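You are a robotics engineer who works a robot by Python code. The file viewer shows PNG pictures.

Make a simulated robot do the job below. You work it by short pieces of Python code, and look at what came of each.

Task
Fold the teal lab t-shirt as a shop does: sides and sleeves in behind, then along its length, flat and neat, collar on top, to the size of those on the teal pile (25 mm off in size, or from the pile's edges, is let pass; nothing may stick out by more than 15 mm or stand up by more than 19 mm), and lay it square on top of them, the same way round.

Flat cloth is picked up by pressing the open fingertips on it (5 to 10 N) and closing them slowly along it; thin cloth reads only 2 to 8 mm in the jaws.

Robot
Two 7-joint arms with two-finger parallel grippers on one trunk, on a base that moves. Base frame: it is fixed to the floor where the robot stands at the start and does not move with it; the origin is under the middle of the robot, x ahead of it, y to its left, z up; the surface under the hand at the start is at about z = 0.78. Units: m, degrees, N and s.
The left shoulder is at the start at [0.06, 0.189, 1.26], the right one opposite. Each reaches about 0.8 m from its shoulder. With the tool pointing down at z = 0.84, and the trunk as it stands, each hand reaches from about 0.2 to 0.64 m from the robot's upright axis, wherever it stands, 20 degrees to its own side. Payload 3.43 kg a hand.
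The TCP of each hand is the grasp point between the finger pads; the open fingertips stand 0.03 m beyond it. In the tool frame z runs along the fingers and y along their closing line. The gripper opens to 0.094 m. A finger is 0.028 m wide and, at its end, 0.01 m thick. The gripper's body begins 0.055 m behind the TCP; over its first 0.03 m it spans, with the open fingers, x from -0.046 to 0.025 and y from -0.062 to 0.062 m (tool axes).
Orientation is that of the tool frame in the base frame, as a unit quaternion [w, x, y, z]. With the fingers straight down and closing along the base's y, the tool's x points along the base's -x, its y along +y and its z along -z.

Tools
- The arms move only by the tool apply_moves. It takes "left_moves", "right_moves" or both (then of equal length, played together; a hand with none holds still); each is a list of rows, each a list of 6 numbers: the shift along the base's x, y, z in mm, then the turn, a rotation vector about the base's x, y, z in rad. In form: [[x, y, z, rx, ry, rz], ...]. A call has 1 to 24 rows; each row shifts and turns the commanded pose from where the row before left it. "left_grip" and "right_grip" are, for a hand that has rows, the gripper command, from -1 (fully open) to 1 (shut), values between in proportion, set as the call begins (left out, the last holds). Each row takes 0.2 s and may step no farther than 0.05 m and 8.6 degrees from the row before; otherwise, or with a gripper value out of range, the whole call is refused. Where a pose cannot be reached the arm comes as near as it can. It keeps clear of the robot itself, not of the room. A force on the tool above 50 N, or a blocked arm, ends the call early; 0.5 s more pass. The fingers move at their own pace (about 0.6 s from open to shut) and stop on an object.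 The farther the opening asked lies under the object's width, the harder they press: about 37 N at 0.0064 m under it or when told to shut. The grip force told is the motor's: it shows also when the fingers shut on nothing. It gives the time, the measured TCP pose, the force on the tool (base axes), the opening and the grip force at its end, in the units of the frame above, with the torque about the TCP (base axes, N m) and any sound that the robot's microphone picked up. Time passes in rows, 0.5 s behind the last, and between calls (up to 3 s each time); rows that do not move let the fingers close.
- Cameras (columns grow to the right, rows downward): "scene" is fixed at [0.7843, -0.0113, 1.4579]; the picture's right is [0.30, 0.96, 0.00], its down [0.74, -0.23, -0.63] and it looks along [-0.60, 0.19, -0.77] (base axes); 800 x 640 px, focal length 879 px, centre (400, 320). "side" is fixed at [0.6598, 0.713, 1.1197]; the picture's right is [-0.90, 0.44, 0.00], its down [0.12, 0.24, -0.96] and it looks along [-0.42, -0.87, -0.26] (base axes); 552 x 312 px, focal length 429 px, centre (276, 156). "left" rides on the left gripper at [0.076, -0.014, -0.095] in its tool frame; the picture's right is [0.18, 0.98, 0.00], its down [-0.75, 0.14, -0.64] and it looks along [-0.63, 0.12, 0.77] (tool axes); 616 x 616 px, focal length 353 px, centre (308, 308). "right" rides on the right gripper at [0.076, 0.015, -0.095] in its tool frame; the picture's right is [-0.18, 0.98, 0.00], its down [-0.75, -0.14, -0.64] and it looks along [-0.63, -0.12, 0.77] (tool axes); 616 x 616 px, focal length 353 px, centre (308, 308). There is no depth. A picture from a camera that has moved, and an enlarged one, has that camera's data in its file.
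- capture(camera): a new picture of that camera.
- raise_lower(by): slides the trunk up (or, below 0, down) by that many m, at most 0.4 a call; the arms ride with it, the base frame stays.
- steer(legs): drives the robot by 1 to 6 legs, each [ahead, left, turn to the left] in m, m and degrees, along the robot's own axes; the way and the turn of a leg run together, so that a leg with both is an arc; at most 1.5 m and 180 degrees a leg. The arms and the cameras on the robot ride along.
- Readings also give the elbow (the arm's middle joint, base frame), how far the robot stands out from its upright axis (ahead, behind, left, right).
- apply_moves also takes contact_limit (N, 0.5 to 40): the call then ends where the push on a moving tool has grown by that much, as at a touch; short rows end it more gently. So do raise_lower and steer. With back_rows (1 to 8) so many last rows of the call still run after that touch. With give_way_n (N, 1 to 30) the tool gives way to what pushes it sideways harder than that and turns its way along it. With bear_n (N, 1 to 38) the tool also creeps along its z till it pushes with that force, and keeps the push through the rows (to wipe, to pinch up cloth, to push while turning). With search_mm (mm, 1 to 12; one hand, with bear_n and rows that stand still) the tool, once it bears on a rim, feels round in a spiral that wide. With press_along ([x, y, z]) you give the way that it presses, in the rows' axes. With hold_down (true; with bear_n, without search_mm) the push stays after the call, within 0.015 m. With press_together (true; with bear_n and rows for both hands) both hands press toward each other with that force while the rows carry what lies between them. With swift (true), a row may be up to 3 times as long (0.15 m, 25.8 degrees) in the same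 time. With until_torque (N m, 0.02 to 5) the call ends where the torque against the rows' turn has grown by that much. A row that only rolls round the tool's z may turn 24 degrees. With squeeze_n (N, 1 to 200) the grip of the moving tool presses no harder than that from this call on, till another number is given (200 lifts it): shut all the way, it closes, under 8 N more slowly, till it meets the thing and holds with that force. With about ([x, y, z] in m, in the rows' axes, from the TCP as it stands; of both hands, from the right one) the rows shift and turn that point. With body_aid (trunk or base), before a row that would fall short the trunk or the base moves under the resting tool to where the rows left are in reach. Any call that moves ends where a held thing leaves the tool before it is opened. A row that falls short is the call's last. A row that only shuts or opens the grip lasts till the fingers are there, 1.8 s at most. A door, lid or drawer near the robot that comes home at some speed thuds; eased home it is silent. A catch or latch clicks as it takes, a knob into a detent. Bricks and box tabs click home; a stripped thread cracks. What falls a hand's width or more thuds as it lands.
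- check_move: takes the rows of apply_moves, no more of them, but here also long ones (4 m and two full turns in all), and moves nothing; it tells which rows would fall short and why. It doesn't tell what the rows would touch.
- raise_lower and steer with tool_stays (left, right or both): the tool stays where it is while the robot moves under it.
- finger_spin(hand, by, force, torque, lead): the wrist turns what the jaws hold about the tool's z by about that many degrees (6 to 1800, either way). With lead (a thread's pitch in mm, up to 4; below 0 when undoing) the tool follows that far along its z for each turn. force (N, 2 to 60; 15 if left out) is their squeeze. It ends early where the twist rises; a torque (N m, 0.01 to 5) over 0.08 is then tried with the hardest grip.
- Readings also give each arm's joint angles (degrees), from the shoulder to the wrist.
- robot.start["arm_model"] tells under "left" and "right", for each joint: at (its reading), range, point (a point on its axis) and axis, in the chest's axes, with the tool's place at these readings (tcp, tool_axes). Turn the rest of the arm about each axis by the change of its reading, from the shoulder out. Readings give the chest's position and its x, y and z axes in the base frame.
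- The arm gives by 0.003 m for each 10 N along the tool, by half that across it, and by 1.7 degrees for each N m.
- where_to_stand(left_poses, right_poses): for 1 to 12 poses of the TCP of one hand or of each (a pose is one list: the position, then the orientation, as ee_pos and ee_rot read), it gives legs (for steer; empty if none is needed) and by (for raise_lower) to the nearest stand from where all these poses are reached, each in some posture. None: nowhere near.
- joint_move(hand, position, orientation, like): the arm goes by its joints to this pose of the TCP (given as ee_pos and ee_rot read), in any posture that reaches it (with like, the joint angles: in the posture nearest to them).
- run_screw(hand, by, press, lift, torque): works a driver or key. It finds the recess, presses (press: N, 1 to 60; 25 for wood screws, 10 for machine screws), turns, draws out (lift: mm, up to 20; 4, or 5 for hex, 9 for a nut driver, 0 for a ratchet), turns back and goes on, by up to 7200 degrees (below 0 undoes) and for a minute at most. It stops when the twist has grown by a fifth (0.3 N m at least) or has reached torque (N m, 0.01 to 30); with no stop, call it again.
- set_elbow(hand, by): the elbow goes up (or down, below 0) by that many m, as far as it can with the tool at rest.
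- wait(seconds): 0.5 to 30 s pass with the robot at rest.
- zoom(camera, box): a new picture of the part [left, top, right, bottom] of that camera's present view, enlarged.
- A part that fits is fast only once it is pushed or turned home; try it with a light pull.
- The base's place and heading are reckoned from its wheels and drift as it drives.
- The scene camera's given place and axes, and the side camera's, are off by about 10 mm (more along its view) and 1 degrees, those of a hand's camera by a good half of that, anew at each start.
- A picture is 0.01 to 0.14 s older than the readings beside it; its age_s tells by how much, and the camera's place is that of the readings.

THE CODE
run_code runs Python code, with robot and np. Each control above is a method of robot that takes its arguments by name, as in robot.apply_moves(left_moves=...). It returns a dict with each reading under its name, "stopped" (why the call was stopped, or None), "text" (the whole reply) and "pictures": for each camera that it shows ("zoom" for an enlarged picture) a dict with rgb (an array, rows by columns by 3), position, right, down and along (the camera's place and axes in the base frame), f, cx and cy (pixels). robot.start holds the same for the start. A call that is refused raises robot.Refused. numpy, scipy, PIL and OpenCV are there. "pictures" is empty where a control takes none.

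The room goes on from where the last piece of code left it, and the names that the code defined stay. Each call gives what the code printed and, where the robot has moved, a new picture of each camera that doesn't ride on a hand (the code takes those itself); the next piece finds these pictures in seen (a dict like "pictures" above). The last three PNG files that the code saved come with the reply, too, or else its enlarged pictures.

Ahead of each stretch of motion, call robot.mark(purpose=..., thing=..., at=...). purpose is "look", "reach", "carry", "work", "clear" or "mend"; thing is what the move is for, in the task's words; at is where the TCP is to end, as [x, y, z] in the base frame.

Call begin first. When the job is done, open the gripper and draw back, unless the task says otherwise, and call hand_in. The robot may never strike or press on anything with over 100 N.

Request:
begin()

```text
The code runs in /workdir/runs/start0.
time_s: 0.0
left_ee_pos: [0.3325, 0.2881, 1.0131]
left_ee_rot: [-0.003, 0.0, 1.0, 0.001]
left_wrist_force: [0.0, 0.0, 0.0]
left_torque: [0.0, 0.0, 0.0]
left_finger_gap: 0.0941
left_gripper_force: 0.0
left_joint angles: [19.8, 12.0, 45.6, 107.3, -0.8, 15.2, -19.1]
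left_elbow: [0.235, 0.252, 1.4712]
right_ee_pos: [0.4129, -0.0257, 1.0737]
right_ee_rot: [-0.003, 0.001, 1.0, -0.001]
right_wrist_force: [0.0, 0.0, 0.0]
right_torque: [0.0, 0.0, 0.0]
right_finger_gap: 0.0941
right_gripper_force: 0.0
right_joint angles: [-24.7, 29.8, 13.7, 103.9, 0.2, 32.8, 24.6]
right_elbow: [0.2539, -0.1001, 1.4889]
trunk travel left (down, up): [-0.832, 0.158]
robot x, y, heading: [-0.0029, 0.0007, -0.1]
stands out: [0.47, 0.23, 0.35, 0.28]
chest position: [0.0018, 0.001, 1.26]
chest axes: [[1.0, 0.0, -0.0014], [0.0, 1.0, -0.0008], [0.0014, 0.0008, 1.0]]
at 0 s; pictures: scene, side
```

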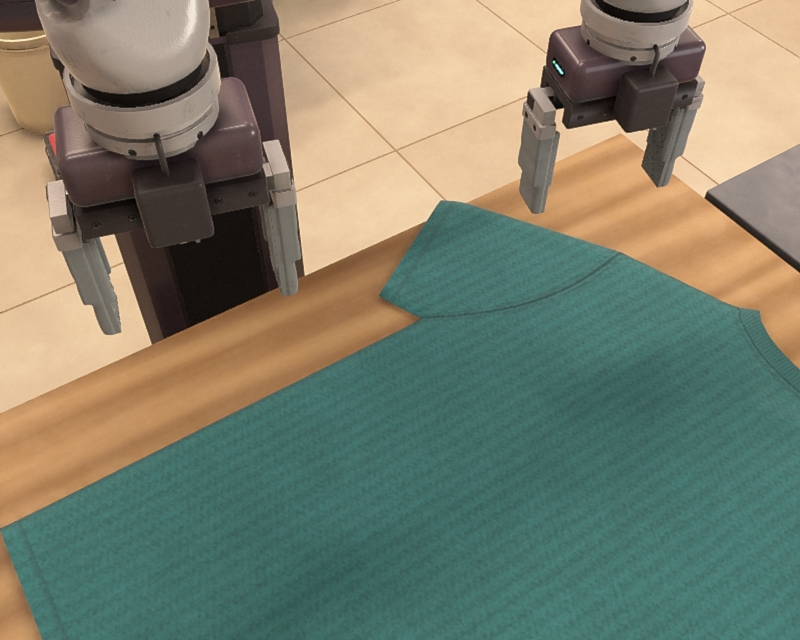

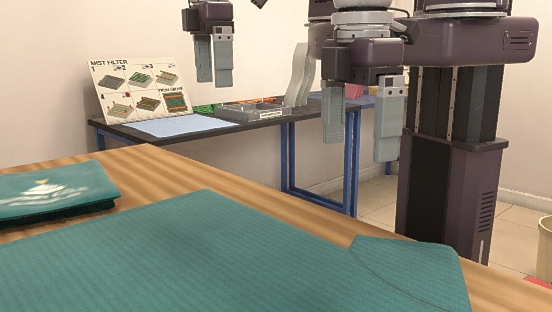

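```python
from PIL import Image
import json
print(robot.start.keys())
print(robot.start['text'] if 'text' in robot.start else '')
print(robot.start['arm_model'])
P={}
for c in ['left','right','scene','side']:
    r=robot.capture(camera=c)
    p=r['pictures'][c]; P[c]=p
    print(c,{k:v for k,v in p.items() if k!='rgb'})
for c in ['left','right']:
    Image.fromarray(P[c]['rgb']).save(f'{c}0.png')
```

```text
dict_keys(['stopped', 'text', 'time_s', 'left_ee_pos', 'left_ee_rot', 'left_wrist_force', 'left_torque', 'left_finger_gap', 'left_gripper_force', 'left_joint angles', 'left_elbow', 'right_ee_pos', 'right_ee_rot', 'right_wrist_force', 'right_torque', 'right_finger_gap', 'right_gripper_force', 'right_joint angles', 'right_elbow', 'trunk travel left (down, up)', 'robot x, y, heading', 'stands out', 'chest position', 'chest axes', 'pictures', 'arm_model'])
time_s: 0.0
left_ee_pos: [0.3325, 0.2881, 1.0131]
left_ee_rot: [-0.003, 0.0, 1.0, 0.001]
left_wrist_force: [0.0, 0.0, 0.0]
left_torque: [0.0, 0.0, 0.0]
left_finger_gap: 0.0941
left_gripper_force: 0.0
left_joint angles: [19.8, 12.0, 45.6, 107.3, -0.8, 15.2, -19.1]
left_elbow: [0.235, 0.252, 1.4712]
right_ee_pos: [0.4129, -0.0257, 1.0737]
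right_ee_rot: [-0.003, 0.001, 1.0, -0.001]
right_wrist_force: [0.0, 0.0, 0.0]
right_torque: [0.0, 0.0, 0.0]
right_finger_gap: 0.0941
right_gripper_force: 0.0
right_joint angles: [-24.7, 29.8, 13.7, 103.9, 0.2, 32.8, 24.6]
right_elbow: [0.2539, -0.1001, 1.4889]
trunk travel left (down, up): [-0.832, 0.158]
robot x, y, heading: [-0.0029, 0.0007, -0.1]
stands out: [0.47, 0.23, 0.35, 0.28]
chest position: [0.0018, 0.001, 1.26]
chest axes: [[1.0, 0.0, -0.0014], [0.0, 1.0, -0.0008], [0.0014, 0.0008, 1.0]]
{'left': {'at': [19.84, 11.98, 45.65, 107.34, -0.77, 15.24, -19.08], 'range': [[-129.0, 129.0], [-18.0, 155.0], [-26.0, 95.0], [2.0, 147.0], [-164.0, 164.0], [-115.0, 55.0], [-172.0, 172.0]], 'point': [[0.0583, 0.1879, -0.0994], [0.0582, 0.1878, 0.0006], [0.089, 0.1989, 0.156], [0.2325, 0.2506, 0.2119], [0.2852, 0.2697, 0.1374], [0.3303, 0.286, -0.0401], [0.3301, 0.2862, -0.1101]], 'axis': [[-0.0014, -0.0008, 1.0], [-0.3395, 0.9406, 0.0003], [-0.3395, 0.9406, 0.0003], [-0.3395, 0.9406, 0.0003], [-0.2453, -0.0888, 0.9654], [-0.3273, 0.9449, 0.0038], [0.0031, -0.0029, 1.0]], 'slides': [False, False, False, False, False, False, False], 'tcp': [0.3297, 0.2866, -0.2451], 'tool_axes': [[-1.0, -0.0003, 0.0031], [-0.0003, 1.0, 0.0029], [-0.0031, 0.0029, -1.0]]}, 'right': {'at': [-24.71, 29.84, 13.74, 103.91, 0.23, 32.82, 24.61], 'range': [[-129.0, 129.0], [-18.0, 155.0], [-26.0, 95.0], [2.0, 147.0], [-164.0, 164.0], [-115.0, 55.0], [-172.0, 172.0]], 'point': [[0.0583, -0.1898, -0.0997], [0.0582, -0.1899, 0.0003], [0.1298, -0.1569, 0.1382], [0.2519, -0.1008, 0.2295], [0.3208, -0.0691, 0.1753], [0.4108, -0.0276, 0.0203], [0.4105, -0.0276, -0.0497]], 'axis': [[0.0014, 0.0008, -1.0], [-0.418, 0.9085, 0.0001], [-0.418, 0.9085, 0.0001], [-0.418, 0.9085, 0.0001], [0.4894, 0.2253, -0.8425],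 [-0.4149, 0.9099, 0.0023], [-0.0045, 0.0005, -1.0]], 'slides': [False, False, False, False, False, False, False], 'tcp': [0.4099, -0.0275, -0.1847], 'tool_axes': [[-1.0, 0.0018, 0.0045], [0.0018, 1.0, 0.0005], [-0.0045, 0.0005, -1.0]]}}
left {'position': array([0.2564, 0.2749, 1.108 ]), 'right': array([-0.1857,  0.9826,  0.001 ]), 'down': array([0.7568, 0.1424, 0.638 ]), 'along': array([ 0.6268,  0.1192, -0.77  ]), 'f': 353.1, 'cx': 308.0, 'cy': 308.0, 'age_s': 0.028}
right {'position': array([ 0.3381, -0.0098,  1.1696]), 'right': array([ 0.1845,  0.9829, -0.0036]), 'down': array([ 0.7578, -0.14  ,  0.6373]), 'along': array([ 0.6259, -0.1202, -0.7707]), 'f': 353.1, 'cx': 308.0, 'cy': 308.0, 'age_s': 0.04}
scene {'position': array([ 0.7843, -0.0113,  1.4579]), 'right': array([0.296 , 0.9552, 0.    ]), 'down': array([ 0.7394, -0.2291, -0.6331]), 'along': array([-0.6047,  0.1874, -0.7741]), 'f': 879.2, 'cx': 400.0, 'cy': 320.0, 'age_s': 0.024}
side {'position': array([0.6598, 0.713 , 1.1197]), 'right': array([-0.8992,  0.4375,  0.    ]), 'down': array([ 0.1158,  0.238 , -0.9643]), 'along': array([-0.4219, -0.8672, -0.2647]), 'f': 428.8, 'cx': 276.0, 'cy': 156.0, 'age_s': 0.034}
at 0 s; pictures: left0.png, right0.png
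```

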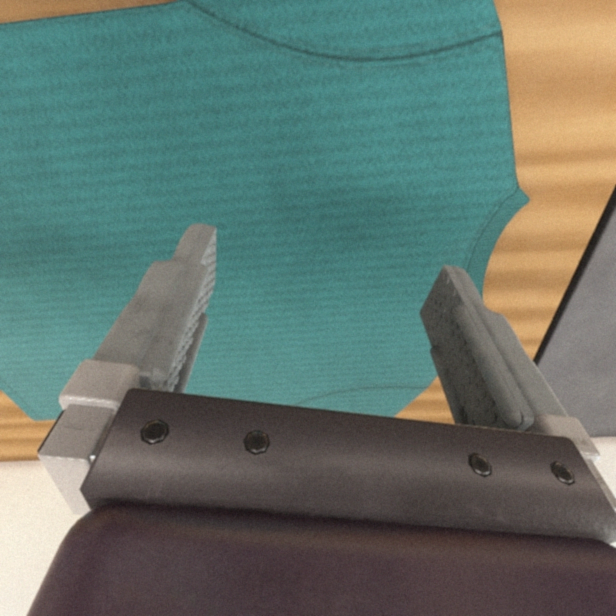

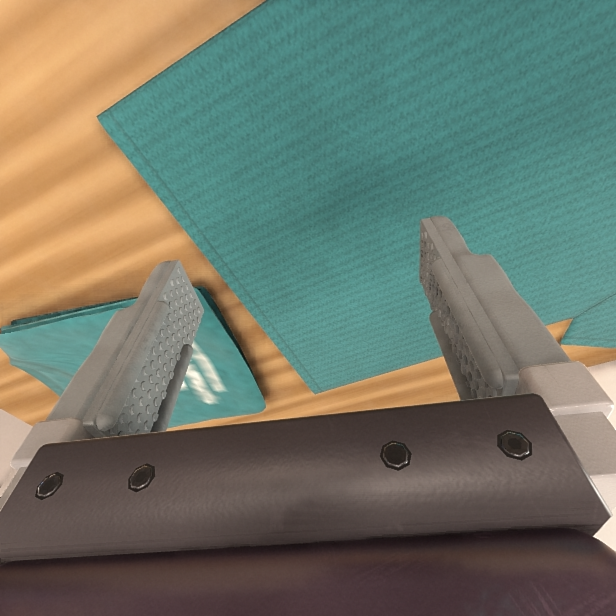

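```python
import cv2
from PIL import ImageDraw
def ray(p,u,v):
    d=p['along']+p['right']*(u-p['cx'])/p['f']+p['down']*(v-p['cy'])/p['f']
    return d/np.linalg.norm(d)
def bp(p,u,v,z=0.78):
    d=ray(p,u,v); o=np.array(p['position']); return o+d*(z-o[2])/d[2]
def proj(p,X):
    X=np.asarray(X,float)-p['position']
    w=X@p['along']
    return np.stack([p['cx']+p['f']*(X@p['right'])/w,p['cy']+p['f']*(X@p['down'])/w],-1),w
def ortho(p,z=0.78,xr=(0.1,1.3),yr=(-0.9,0.7),s=600,grid=0.1):
    H=int((xr[1]-xr[0])*s);W=int((yr[1]-yr[0])*s)
    xs=xr[1]-np.arange(H)/s; ys=yr[1]-np.arange(W)/s
    X=np.stack([np.repeat(xs[:,None],W,1),np.repeat(ys[None],H,0),np.full((H,W),z)],-1)
    uv,w=proj(p,X); uv[w<=0.01]=-100
    im=cv2.remap(p['rgb'],uv[...,0].astype('f4'),uv[...,1].astype('f4'),cv2.INTER_CUBIC)
    I=Image.fromarray(im)
    if grid:
        d=ImageDraw.Draw(I,'RGBA')
        for x in np.arange(np.ceil(xr[0]/grid-1e-6)*grid,xr[1],grid):
            d.line([(0,(xr[1]-x)*s),(W,(xr[1]-x)*s)],fill=(255,255,255,70)); d.text((2,(xr[1]-x)*s),f'{x:.2f}',fill=(255,255,0))
        for y in np.arange(np.ceil(yr[0]/grid-1e-6)*grid,yr[1],grid):
            d.line([((yr[1]-y)*s,0),((yr[1]-y)*s,H)],fill=(255,255,255,70)); d.text(((yr[1]-y)*s+2,2),f'{y:.2f}',fill=(255,255,0))
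    return I
ortho(P['right']).save('o_r.png'); ortho(P['left']).save('o_l.png')
a=ortho(P['scene']);b=ortho(P['side'])
Image.fromarray(np.vstack([np.array(a),np.array(b)])).save('o_s.png')
```

```text
at 0 s; pictures: o_r.png, o_l.png, o_s.png
```

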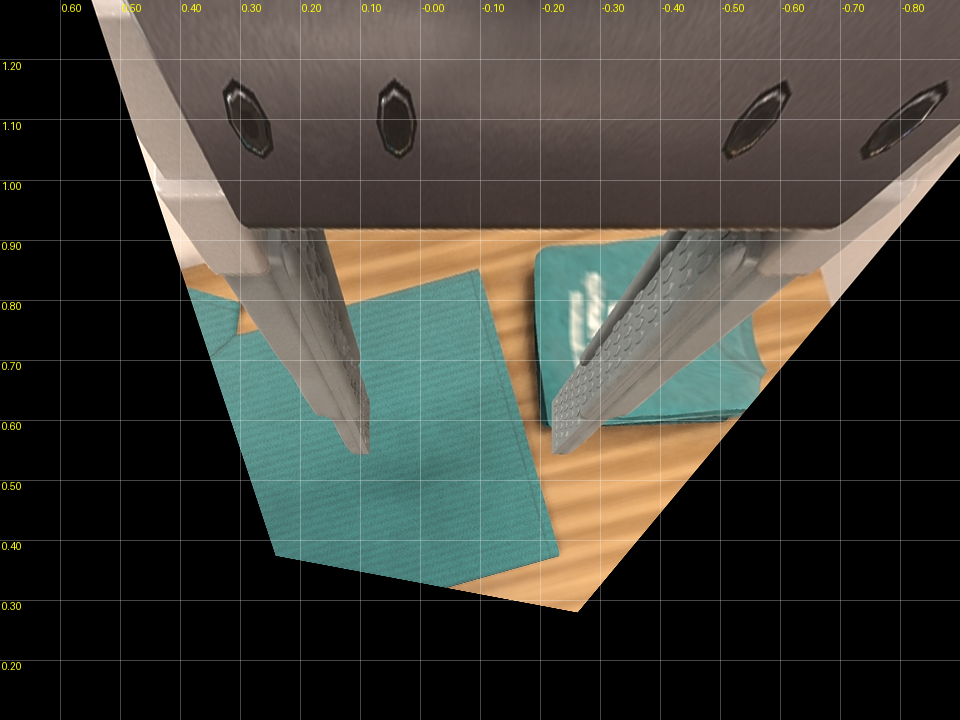

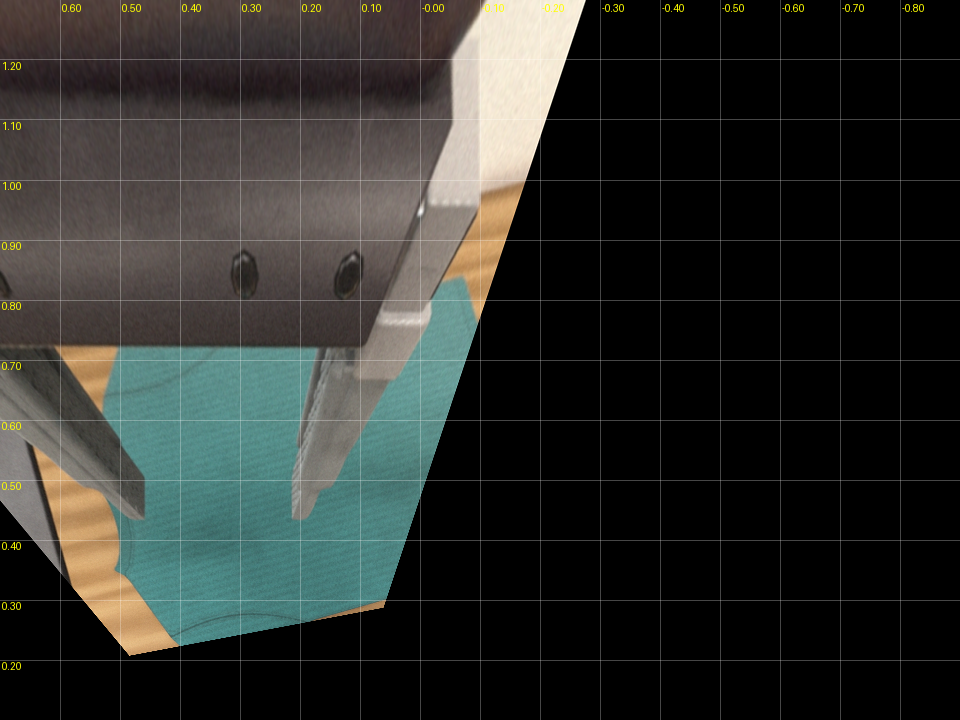

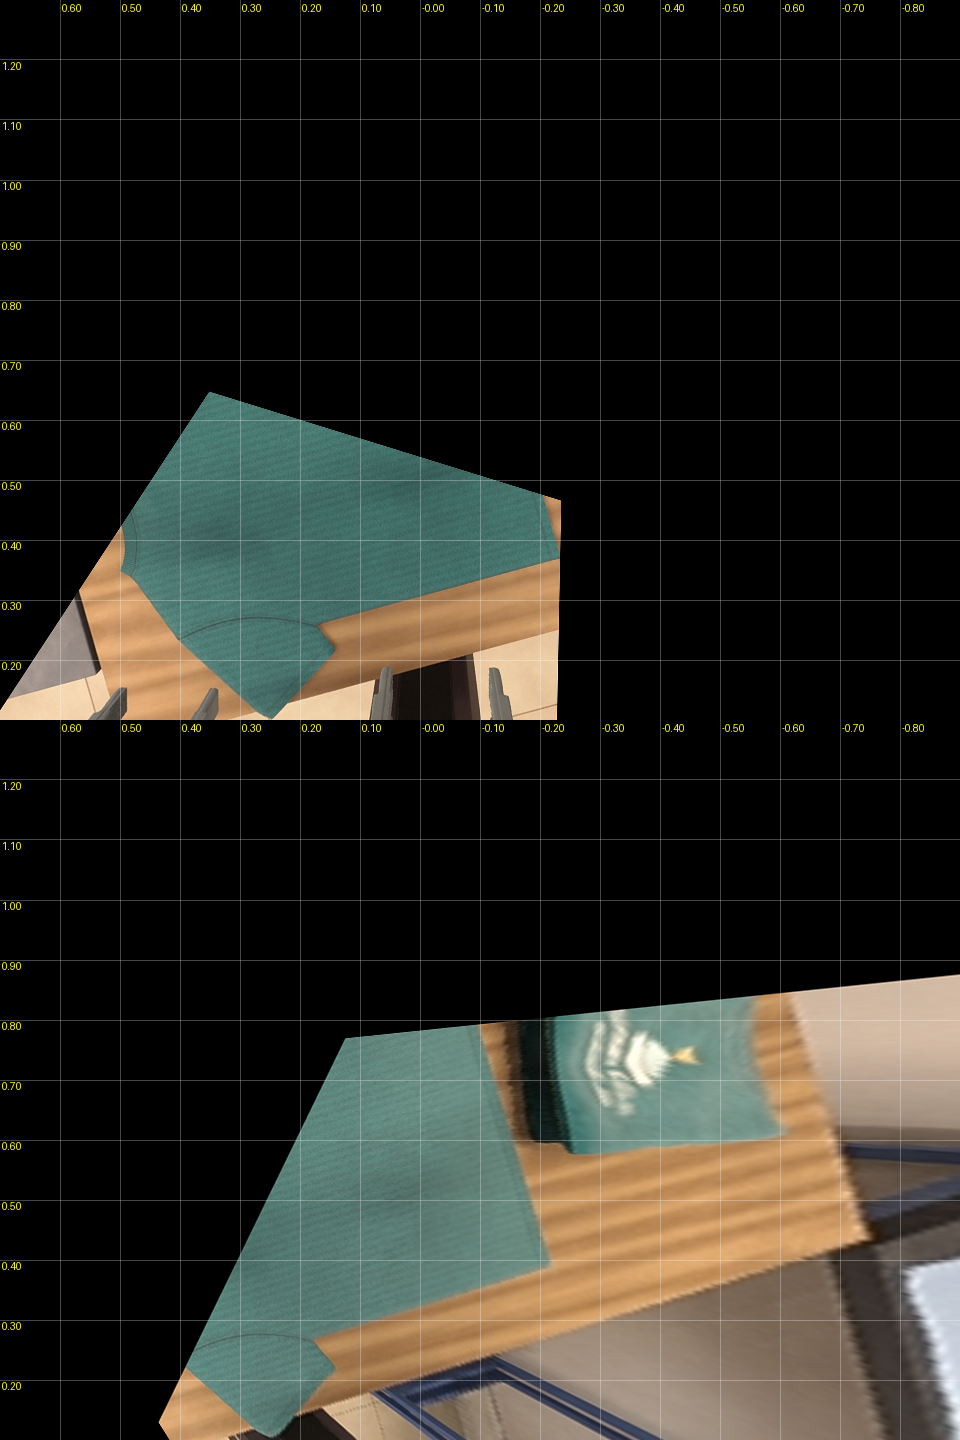

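```python
z1=robot.zoom(camera='side',box=[0,140,140,250])['pictures']['zoom']
z2=robot.zoom(camera='right',box=[0,250,300,460])['pictures']['zoom']
z3=robot.zoom(camera='left',box=[400,100,616,440])['pictures']['zoom']
for z in (z1,z2,z3): print({k:v for k,v in z.items() if k!='rgb'},z['rgb'].shape)
```

```text
{'position': array([0.6598, 0.713 , 1.1197]), 'right': array([-0.8992,  0.4375,  0.    ]), 'down': array([ 0.1158,  0.238 , -0.9643]), 'along': array([-0.4219, -0.8672, -0.2647]), 'f': 1216.4, 'cx': 782.8, 'cy': 45.4, 'age_s': 0.034} (312, 552, 3)
{'position': array([ 0.3381, -0.0098,  1.1696]), 'right': array([ 0.1845,  0.9829, -0.0036]), 'down': array([ 0.7578, -0.14  ,  0.6373]), 'along': array([ 0.6259, -0.1202, -0.7707]), 'f': 725.0, 'cx': 632.4, 'cy': 211.5, 'age_s': 0.04} (616, 616, 3)
{'position': array([0.2564, 0.2749, 1.108 ]), 'right': array([-0.1857,  0.9826,  0.001 ]), 'down': array([0.7568, 0.1424, 0.638 ]), 'along': array([ 0.6268,  0.1192, -0.77  ]), 'f': 639.7, 'cx': 58.0, 'cy': 376.8, 'age_s': 0.028} (616, 616, 3)
at 0 s; pictures: 006_zoom.png, 007_zoom.png, 008_zoom.png
```

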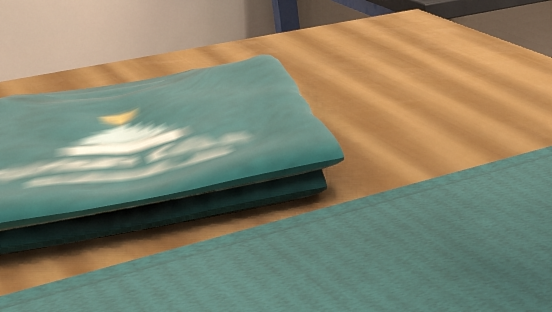

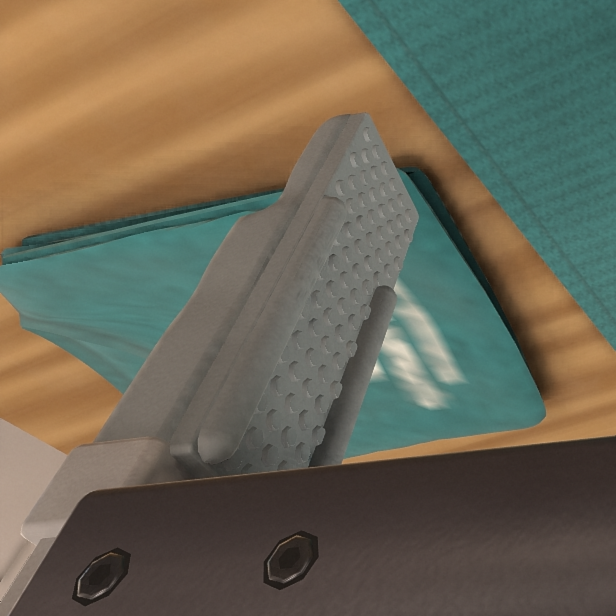

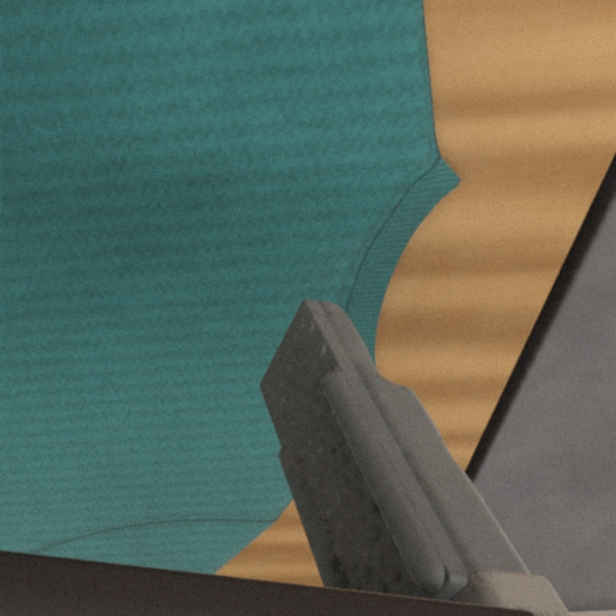

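```python
def up(p,box,k=4,name='t.png',step=10):
    l,t,r,b=box
    I=Image.fromarray(p['rgb']).crop(box).resize(((r-l)*k,(b-t)*k),Image.BICUBIC)
    d=ImageDraw.Draw(I,'RGBA')
    for x in range((l//step+1)*step,r,step):
        d.line([((x-l)*k,0),((x-l)*k,6)],fill=(255,255,0,255))
        if x%(step*2)==0:d.text(((x-l)*k-8,8),str(x),fill=(255,255,0))
    for y in range((t//step+1)*step,b,step):
        d.line([(0,(y-t)*k),(6,(y-t)*k)],fill=(255,255,0,255))
        if y%(step*2)==0:d.text((8,(y-t)*k-5),str(y),fill=(255,255,0))
    if name: I.save(name)
    return I
def teal(rgb):
    a=rgb.astype(float); return (a[...,1]-a[...,0])>12
for c in P:
    m=teal(cv2.GaussianBlur(P[c]['rgb'],(3,3),0)).astype('u1')
    cs,_=cv2.findContours(m,cv2.RETR_EXTERNAL,cv2.CHAIN_APPROX_NONE)
    for k in cs:
        if cv2.contourArea(k)>300:
            ap=cv2.approxPolyDP(k,2.0,True)[:,0]
            print(c,[(int(u),int(v),tuple(np.round(bp(P[c],u+.5,v+.5)[:2],3).tolist())) for u,v in ap])
ortho(P['scene'],xr=(0.0,0.7),yr=(-0.3,0.65),s=1100,grid=0.05).save('o_s.png')
up(P['side'],(280,0,552,312),3,'sd.png')
```

```text
left [(0, 24, (0.303, 0.057)), (0, 389, (0.763, -0.095)), (28, 415, (0.828, -0.075)), (35, 419, (0.838, -0.067)), (58, 416, (0.822, -0.028)), (62, 410, (0.803, -0.018)), (58, 396, (0.765, -0.015)), (78, 365, (0.685, 0.031)), (94, 355, (0.659, 0.057)), (135, 294, (0.541, 0.124)), (151, 264, (0.494, 0.146)), (157, 260, (0.488, 0.153)), (169, 260, (0.485, 0.166)), (184, 232, (0.448, 0.183)), (196, 223, (0.436, 0.195)), (215, 228, (0.438, 0.214)), (214, 282, (0.506, 0.214)), (204, 309, (0.549, 0.203)), (207, 322, (0.57, 0.207)), (184, 388, (0.71, 0.174)), (185, 393, (0.722, 0.175)), (392, 416, (0.722, 0.502)), (429, 384, (0.634, 0.528)), (437, 371, (0.604, 0.528)), (420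, 311, (0.504, 0.461)), (442, 267, (0.439, 0.461)), (450, 265, (0.435, 0.468)), (462, 268, (0.436, 0.483)), (480, 295, (0.467, 0.521)), (485, 266, (0.429, 0.507)), (497, 237, (0.394, 0.501)), (508, 220, (0.374, 0.502)), (528, 200, (0.352, 0.51)), (515, 178, (0.335, 0.486)), (500, 25, (0.236, 0.414)), (492, 0, (0.224, 0.401)), (176, 0, (0.266, 0.183)), (166, 4, (0.269, 0.176))]
right [(136, 298, (0.594, -0.304)), (15, 321, (0.601, -0.502)), (2, 328, (0.61, -0.532)), (0, 346, (0.644, -0.563)), (10, 356, (0.667, -0.564)), (11, 363, (0.683, -0.575)), (31, 373, (0.711, -0.559)), (61, 394, (0.773, -0.545)), (93, 349, (0.677, -0.422)), (114, 313, (0.614, -0.349)), (133, 304, (0.603, -0.314))]
right [(201, 287, (0.592, -0.207)), (193, 288, (0.592, -0.219)), (203, 312, (0.635, -0.221)), (193, 338, (0.682, -0.256)), (196, 347, (0.702, -0.259)), (193, 349, (0.706, -0.265)), (189, 364, (0.738, -0.286)), (202, 378, (0.776, -0.278)), (205, 388, (0.803, -0.283)), (214, 400, (0.839, -0.279)), (206, 402, (0.843, -0.296)), (193, 387, (0.797, -0.303)), (191, 379, (0.775, -0.297)), (185, 375, (0.763, -0.303)), (185, 386, (0.791, -0.315)), (178, 392, (0.805, -0.335)), (168, 426, (0.904, -0.399)), (257, 412, (0.89, -0.212)), (264, 407, (0.877, -0.195)), (262, 395, (0.841, -0.189)), (247, 363, (0.753, -0.19)), (211, 298, (0.613, -0.2))]
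right [(98, 116, (0.375, -0.229)), (113, 140, (0.398, -0.226)), (314, 392, (0.849, -0.095)), (442, 354, (0.789, 0.124)), (429, 320, (0.71, 0.101)), (432, 311, (0.694, 0.105)), (419, 280, (0.635, 0.086)), (420, 220, (0.546, 0.086)), (437, 215, (0.544, 0.105)), (445, 216, (0.547, 0.114)), (452, 222, (0.556, 0.123)), (472, 253, (0.604, 0.151)), (490, 254, (0.61, 0.174)), (518, 294, (0.684, 0.22)), (544, 324, (0.749, 0.269)), (569, 317, (0.741, 0.301)), (573, 319, (0.747, 0.308)), (561, 343, (0.797, 0.304)), (615, 346, (0.819, 0.389)), (615, 0, (0.375, 0.242)), (266, 0, (0.322, -0.043))]
scene [(799, 370, (0.427, 0.497)), (770, 340, (0.387, 0.491)), (757, 311, (0.35, 0.499)), (738, 309, (0.343, 0.482)), (609, 249, (0.228, 0.395)), (467, 204, (0.118, 0.274)), (442, 201, (0.105, 0.249)), (381, 292, (0.214, 0.145)), (384, 298, (0.223, 0.146)), (421, 318, (0.259, 0.174)), (417, 322, (0.263, 0.168)), (0, 531, (0.374, -0.232)), (42, 639, (0.476, -0.203)), (799, 639, (0.648, 0.352))]
side [(0, 245, (0.791, -0.088)), (0, 311, (0.769, 0.126)), (471, 311, (0.223, 0.392)), (457, 254, (0.118, 0.275)), (449, 246, (0.107, 0.249)), (433, 242, (0.121, 0.226)), (410, 242, (0.156, 0.209)), (359, 235, (0.219, 0.148)), (347, 250, (0.271, 0.185)), (208, 190, (0.391, -0.197))]
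side [(119, 192, (0.578, -0.273)), (95, 161, (0.608, -0.572)), (52, 170, (0.718, -0.529)), (0, 175, (0.837, -0.539)), (0, 199, (0.817, -0.34)), (22, 195, (0.775, -0.348)), (23, 191, (0.775, -0.377)), (37, 186, (0.748, -0.402)), (35, 181, (0.754, -0.446)), (41, 178, (0.742, -0.466)), (48, 179, (0.726, -0.449)), (46, 184, (0.729, -0.409)), (64, 185, (0.69, -0.382)), (63, 189, (0.693, -0.351)), (72, 188, (0.673, -0.35)), (80, 192, (0.658, -0.312)), (72, 197, (0.675, -0.285)), (68, 197, (0.683, -0.289)), (68, 193, (0.683, -0.317)), (60, 194, (0.699, -0.318)), (56, 201, (0.707, -0.274)), (47, 203, (0.724, -0.269)), (2, 203, (0.81, -0.311)), (0, 220, (0.803, -0.209)), (103, 202, (0.616, -0.223)), (102, 205, (0.619, -0.206)), (87, 209, (0.649, -0.196)), (100, 208, (0.625, -0.19)), (111, 204, (0.602, -0.203)), (110, 200, (0.601, -0.229)), (118, 196, (0.583, -0.247))]
at 0 s; pictures: o_s.png, sd.png
```

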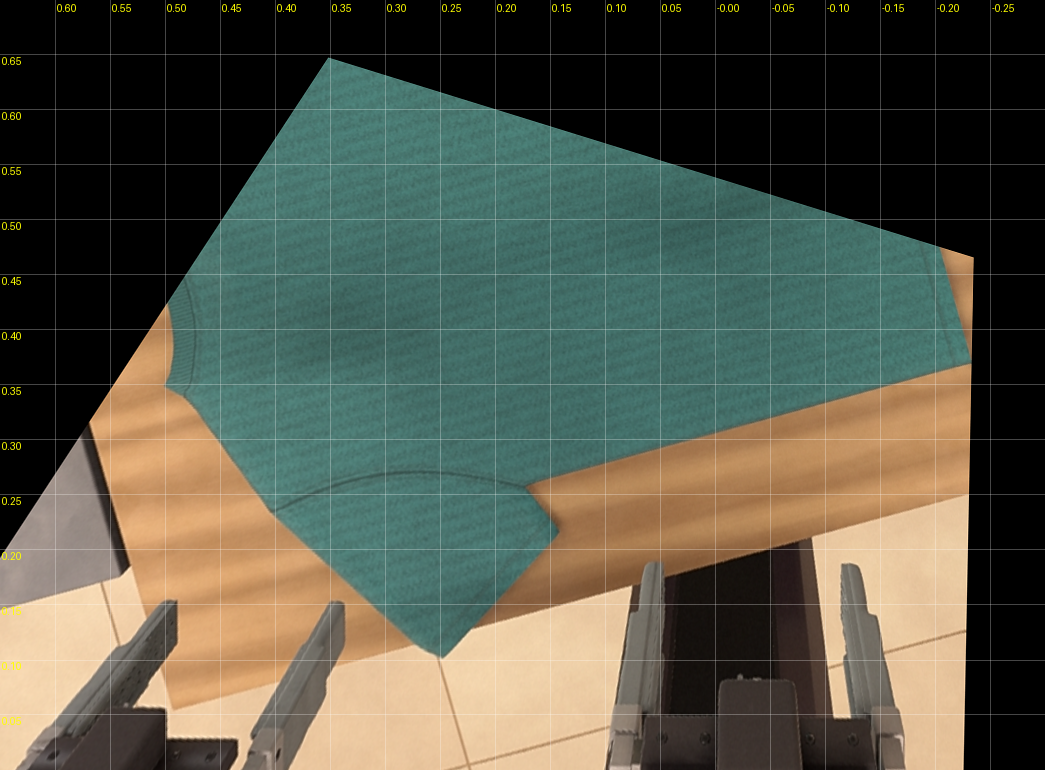

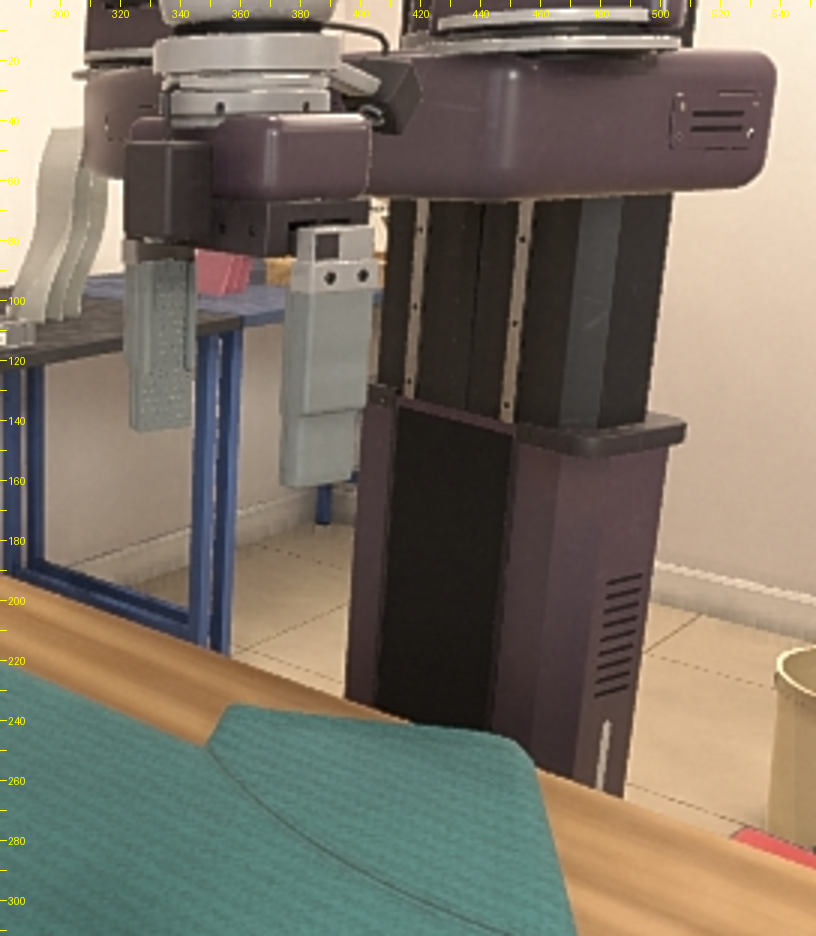

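```python
from scipy.spatial.transform import Rotation as Rot
TH=np.radians(15.8); O=np.array([0.6115,-0.1625,0])
U=np.array([-np.sin(TH),np.cos(TH),0]); W=np.array([np.cos(TH),np.sin(TH),0]); Z=np.array([0,0,1.])
def T(u,w,z=0.78): return O+u*U+w*W+z*Z
def uw(p): p=np.asarray(p,float); d=p[:2]-O[:2]; return np.round([d@U[:2],d@W[:2]],4)
def q2R(q): return Rot.from_quat([q[1],q[2],q[3],q[0]])
def R2q(R): x,y,z,w=R.as_quat(); return [w,x,y,z]
def ori(xdir_deg,tilt=0,tilt_u=0):
    # tool x horizontal at angle (deg, from W toward U); tilt: fingers toward +W ; tilt_u: fingers toward +U
    a=np.radians(xdir_deg); x=np.cos(a)*W+np.sin(a)*U; z=-Z; y=np.cross(z,x)
    R=Rot.from_matrix(np.stack([x,y,z],1))
    return Rot.from_rotvec(W*np.radians(tilt_u))*Rot.from_rotvec(-U*np.radians(tilt))*R
print(ori(90,30).as_matrix()[:,2]@W, ori(90,0,30).as_matrix()[:,2]@U)
for n,p in dict(hemN=(0.374,-0.230),hemF=(0.849,-0.095),pitN=(0.259,0.174),slU=(0.216,0.144),slT=(0.103,0.25),sh=(0.234,0.404),neck=(0.338,0.482),col=(0.35,0.499),pitF=(0.741,0.301),slUF=(0.797,0.304),te1=(0.25,-0.228),te2=(0.055,0.495),rob=(0,0)).items(): print(n,uw(p))
def pose(p,R): return list(map(float,p))+list(map(float,R2q(R)))
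def ws(L,Rr):
    r=robot.where_to_stand(left_poses=L,right_poses=Rr) if L and Rr else (robot.where_to_stand(left_poses=L) if L else robot.where_to_stand(right_poses=Rr))
    print(r['text'] if isinstance(r,dict) else r)
ws([pose(T(0.51,-0.34,0.81),ori(90))],[pose(T(0.03,-0.225,0.81),ori(90))])
ws([pose(T(0.51,0.34,0.81),ori(90))],[pose(T(0.03,0.225,0.81),ori(90))])
ws(None,[pose(T(0.03,0.225,0.81),ori(90))])
ws([pose(T(0.51,0.34,0.81),ori(90))],None)
ws([pose(T(0.4,0.28,0.81),ori(90))],[pose(T(0.03,0.225,0.81),ori(90))])
```

```text
0.5 0.5
hemN [-0.0003 -0.2469]
hemF [0.0003 0.2469]
pitN [ 0.4198 -0.2476]
slU [ 0.4026 -0.2971]
slT [ 0.5354 -0.377 ]
sh [ 0.6479 -0.209 ]
neck [ 0.6946 -0.0877]
col [ 0.7077 -0.0715]
pitF [0.4107 0.2508]
slUF [0.3984 0.3055]
te1 [ 0.0354 -0.3657]
te2 [ 0.7842 -0.3565]
rob [ 0.3229 -0.5442]
legs: []
by: 0.1
legs: None
by: None
legs: [[0.225, 0.0, 0.0], [0.0, 0.0, 30.0]]
by: -0.1
legs: None
by: None
legs: [[0.3, -0.15, 0.0], [0.0, 0.0, 15.0]]
by: -0.2
at 0 s; pictures: scene, side
```

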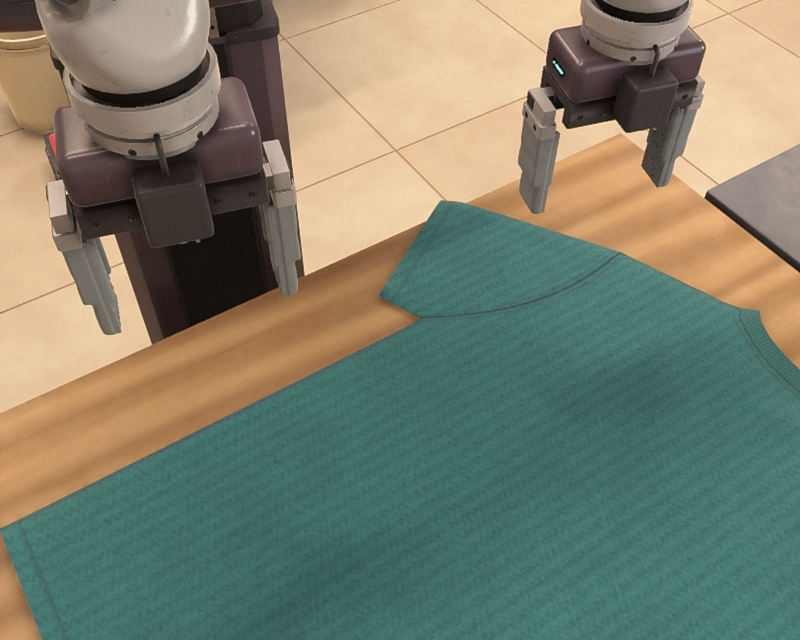

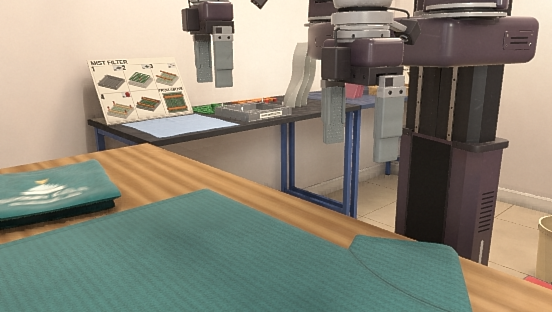

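```python
za=robot.zoom(camera='right',box=[170,275,320,425])['pictures']['zoom']
zb=robot.zoom(camera='side',box=[30,150,140,212])['pictures']['zoom']
zc=robot.zoom(camera='right',box=[0,290,120,410])['pictures']['zoom']
up(za,(0,0,616,616),2,'a.png',20); up(zb,(0,0,552,312),2,'b.png',20); up(zc,(0,0,616,616),2,'c.png',20)
```

```text
at 0 s; pictures: a.png, b.png, c.png
```

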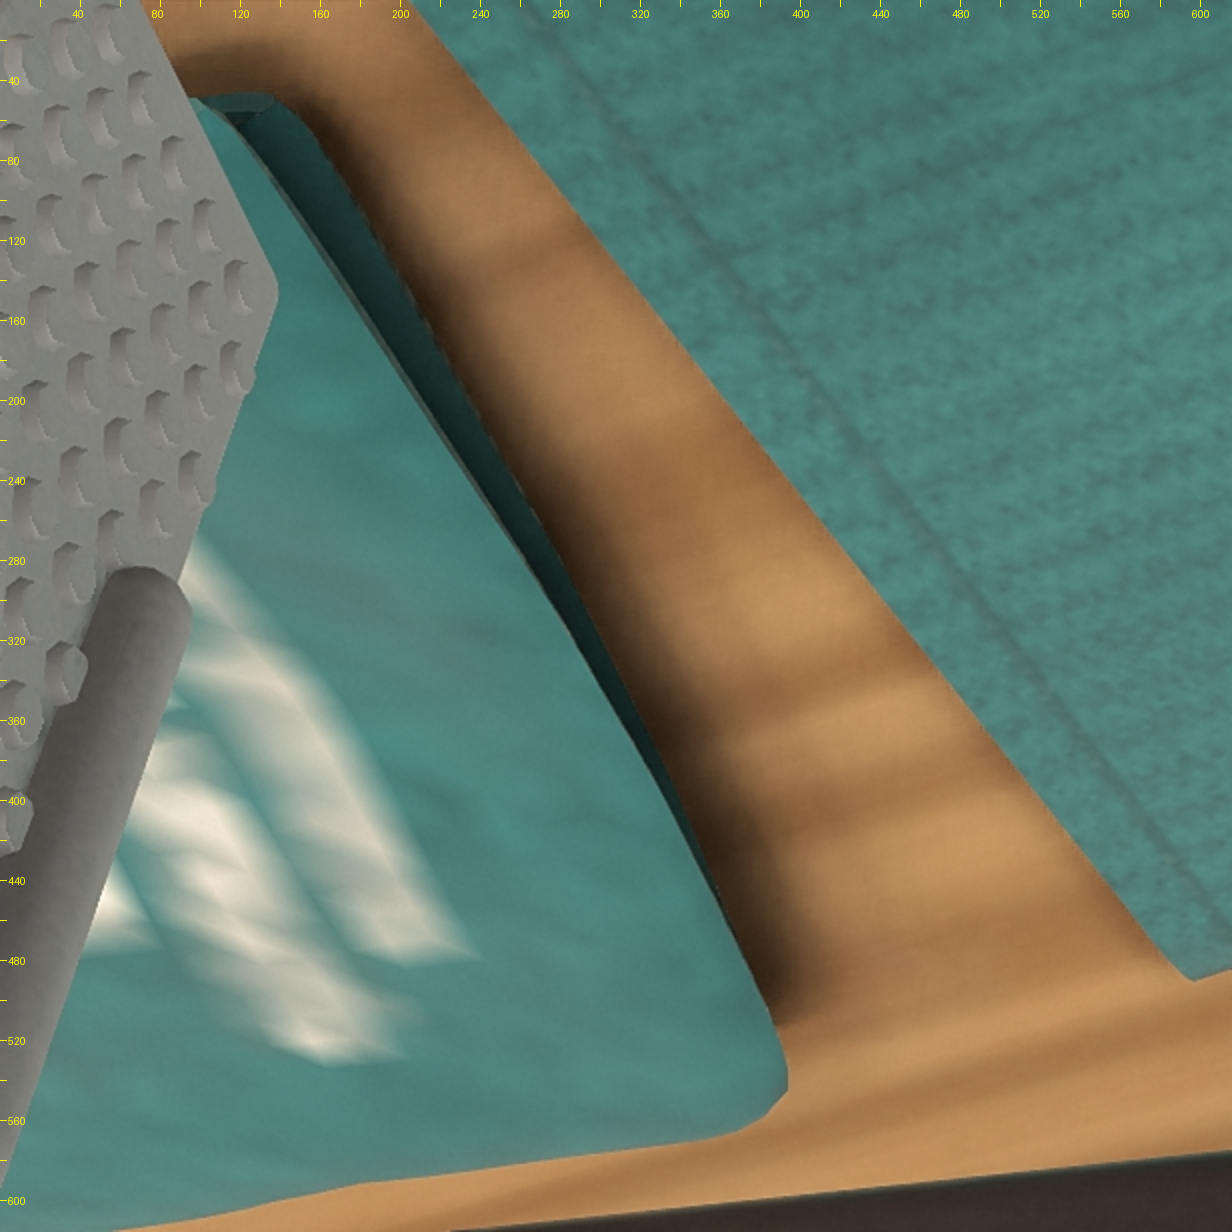

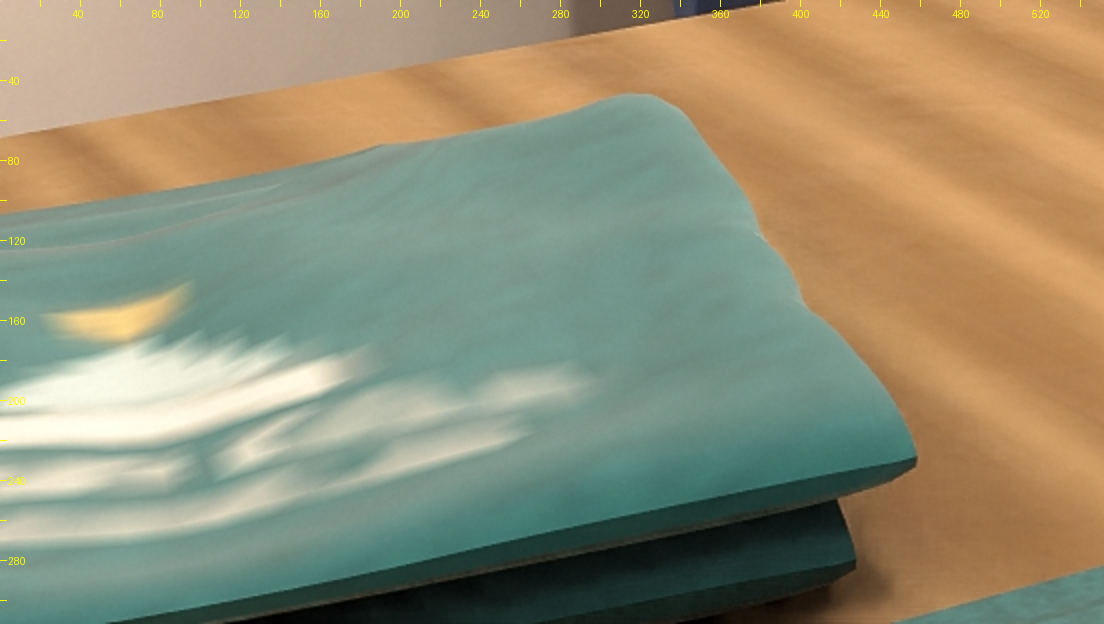

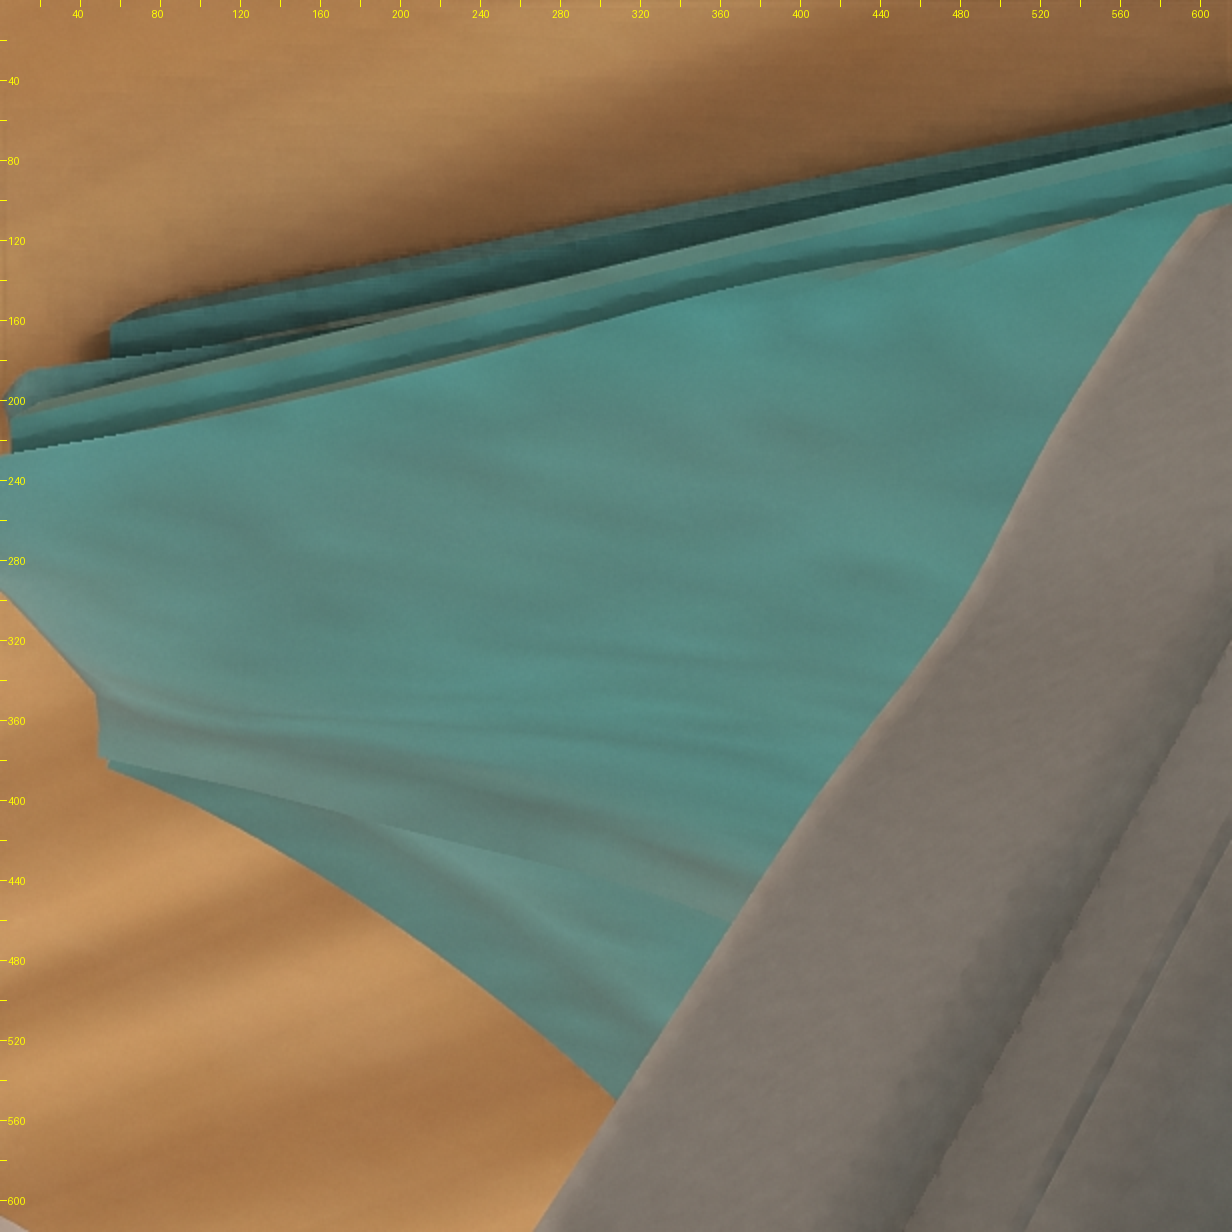

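```python
def tri(obs):
    A=np.zeros((3,3));b=np.zeros(3)
    for p,u,v in obs:
        d=ray(p,u,v);M=np.eye(3)-np.outer(d,d);A+=M;b+=M@p['position']
    X=np.linalg.solve(A,b)
    return np.round(X,4),[round(float(np.linalg.norm(np.cross(X-p['position'],ray(p,u,v)))),4) for p,u,v in obs]
print('top near fold',tri([(za,103,51),(zb,458,230)]))
print('low near fold',tri([(za,143,50),(zb,428,282)]))
print('hem near',tri([(P['right'],97,117),(P['side'],206,188.5)]))
print('collar tip',tri([(zc,52,382),(zb,192,72)]))
for z in (0.80,0.805,0.81,0.815):
    a=bp(za,103,51,z);b=bp(za,392,562,z);c=bp(zc,-15,240,z);d=bp(zc,52,382,z)
    print(z,np.round(a,3),np.round(b,3),np.round(c,3),np.round(d,3),np.linalg.norm(a-b).round(3),np.linalg.norm(a-c).round(3))
AM=robot.start['arm_model']
def fk(h,q,pts=False):
    m=AM[h]; R=np.eye(3); t=np.zeros(3); out=[]
    for i in range(7):
        p=np.array(m['point'][i]); a=np.array(m['axis'][i]); a=a/np.linalg.norm(a)
        out.append(R@p+t)
        Ri=Rot.from_rotvec(a*np.radians(q[i]-m['at'][i])).as_matrix()
        t=R@(p-Ri@p)+t; R=R@Ri
    tcp=R@np.array(m['tcp'])+t; Rt=R@np.array(m['tool_axes']).T
    return (tcp,Rt,out) if pts else (tcp,Rt)
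from scipy.optimize import least_squares
def ik(h,p,R,stand,q0=None):
    # stand=(x,y,heading deg,chest z)
    Rs=Rot.from_euler('z',stand[2],degrees=True)
    pl=Rs.inv().apply(np.array(p)-[stand[0],stand[1],stand[3]]); Rl=(Rs.inv()*R)
    rg=np.array(AM[h]['range']); q0=np.array(AM[h]['at'] if q0 is None else q0,float)
    def f(q):
        t,Rt=fk(h,q); return np.r_[(t-pl)*1000,(Rot.from_matrix(Rt)*Rl.inv()).as_rotvec()*200,(q-q0)*0.002]
    s=least_squares(f,np.clip(q0,rg[:,0]+2.1,rg[:,1]-2.1),bounds=(rg[:,0]+2,rg[:,1]-2),max_nfev=100)
    return np.round(s.x,0),round(float(np.linalg.norm(s.fun[:6])),1)
for st in [(0,0,0,1.26),(-0.07,0,0,1.26),(-0.05,0,15.8,1.26),(0,0,15.8,1.26)]:
    print(st,ik('left',T(0.522,-0.32,0.81),ori(90),st),ik('right',T(0.025,-0.215,0.81),ori(90),st))
for st in [(0.2,0.04,0,1.08),(0.2,0.04,0,1.12),(0.2,0.04,-5,1.1)]:
    print(st,ik('left',T(0.522,0.325,0.81),ori(90),st),ik('right',T(0.025,0.215,0.81),ori(90),st))
```

```text
top near fold (array([ 0.5805, -0.2076,  0.7949]), [0.0004, 0.0004])
low near fold (array([ 0.595 , -0.2045,  0.7751]), [0.0007, 0.0007])
hem near (array([ 0.38  , -0.2397,  0.7684]), [0.0042, 0.0042])
collar tip (array([ 0.6799, -0.5728,  0.7822]), [0.0018, 0.0018])
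0.8 [ 0.578 -0.205  0.8  ] [ 0.862 -0.187  0.8  ] [ 0.609 -0.525  0.8  ] [ 0.666 -0.549  0.8  ] 0.285 0.321
0.805 [ 0.574 -0.203  0.805] [ 0.855 -0.185  0.805] [ 0.606 -0.518  0.805] [ 0.662 -0.542  0.805] 0.281 0.317
0.81 [ 0.571 -0.2    0.81 ] [ 0.848 -0.182  0.81 ] [ 0.602 -0.511  0.81 ] [ 0.657 -0.535  0.81 ] 0.278 0.313
0.815 [ 0.568 -0.197  0.815] [ 0.841 -0.18   0.815] [ 0.598 -0.504  0.815] [ 0.653 -0.527  0.815] 0.274 0.308
(0, 0, 0, 1.26) (array([  32.,   43.,   77.,   90.,    0.,  -30., -106.]), 0.0) (array([ 1., 68., 23., 90., 24., -0., 49.]), 0.0)
(-0.07, 0, 0, 1.26) (array([ 21.,  45.,  67.,  88.,  -0., -20., -95.]), 0.0) (array([ 1., 74., 17., 75., -0., 14., 73.]), 0.0)
(-0.05, 0, 15.8, 1.26) (array([ -1.,  47.,  62.,  87.,  -0., -16., -89.]), 0.0) (array([21., 69., 20., 91., 23., -0., 46.]), 0.0)
(0, 0, 15.8, 1.26) (array([  4.,  45.,  70.,  89.,  -0., -23., -94.]), 0.0) (array([22., 62., 33., 93.,  1., -8., 68.]), 0.0)
(0.2, 0.04, 0, 1.08) (array([ 21.,  79., -12.,  60.,   0.,  53., -95.]), 4.8) (array([ -7.,  78., -12.,  60.,  -0.,  53.,  81.]), 3.3)
(0.2, 0.04, 0, 1.12) (array([ 21.,  85., -12.,  54.,   0.,  53., -95.]), 2.0) (array([ -7.,  85., -12.,  54.,  -0.,  53.,  81.]), 0.5)
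(0.2, 0.04, -5, 1.1) (array([ 27.,  70.,  10.,  47.,   0.,  53., -96.]), 0.0) (array([-12.,  83., -12.,  54.,  -0.,  53.,  82.]), 9.8)
at 0 s; pictures: none, as the robot has not moved
```

```python
from scipy.spatial.transform import Slerp
S={'r':robot.start}
def cur(h):
    r=S['r']; return np.array(r[h+'_ee_pos'],float),q2R(r[h+'_ee_rot'])
def show(r):
    S['r']=r
    print('t',r['time_s'],'stopped',r['stopped'],'base',r['robot x, y, heading'],'chest z',r['chest position'][2])
    for h in('left','right'):
        p=np.array(r[h+'_ee_pos']);R=q2R(r[h+'_ee_rot']).as_matrix()
        print(' ',h,'uw',uw(p),'z',p[2],'tip',uw(p+0.03*R[:,2]),round((p+0.03*R[:,2])[2],4),'F',r[h+'_wrist_force'],'gap',r[h+'_finger_gap'],'gf',r[h+'_gripper_force'],'q',r[h+'_joint angles'])
    return r
def rows_from(poses):
    out=[]
    for (p0,R0),(p1,R1) in zip(poses[:-1],poses[1:]):
        out.append(list(map(float,np.r_[(p1-p0)*1000,(R1*R0.inv()).as_rotvec()])))
    return out
def seg(a,b,n):
    sl=Slerp([0,1],Rot.concatenate([a[1],b[1]]))
    return [(a[0]+(b[0]-a[0])*k/n,sl(k/n)) for k in range(1,n+1)]
def need(a,b,ds=0.04,da=7.5):
    return max(1,int(np.ceil(max(np.linalg.norm(b[0]-a[0])/ds,np.degrees((b[1]*a[1].inv()).magnitude())/da))))
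def plan(L=None,R=None,ds=0.04,da=7.5,start=None):
    way={h:[(start[h] if start else cur(h))]+list(w) for h,w in(('left',L),('right',R)) if w}
    n=len(next(iter(way.values())))
    ps={h:[w[0]] for h,w in way.items()}
    for i in range(n-1):
        k=max(need(w[i],w[i+1],ds,da) for w in way.values())
        for h,w in way.items(): ps[h]+=seg(w[i],w[i+1],k)
    return {h+'_moves':rows_from(p) for h,p in ps.items()}
def G(gap): return float(np.clip(1-gap/0.047,-1,1))
def chk(m):
    r=robot.check_move(**m); print(len(next(iter(m.values()))),'rows:',r['text'] if isinstance(r,dict) else r)
m=plan([(T(0.522,-0.321,0.86),ori(90)),(T(0.522,-0.321,0.81),ori(90))],[(T(0.024,-0.22,0.86),ori(90)),(T(0.024,-0.22,0.81),ori(90))])
chk(m)
```

```text
12 rows: left hand would fall short: row 10 (row 10: the arm would meet the robot's body; short by 0.019 m and 6.0 degrees; another posture of the arm reaches the last pose; with body_aid the robot looks for a place from which the rows are in reach)
at 0 s; pictures: scene, side
```

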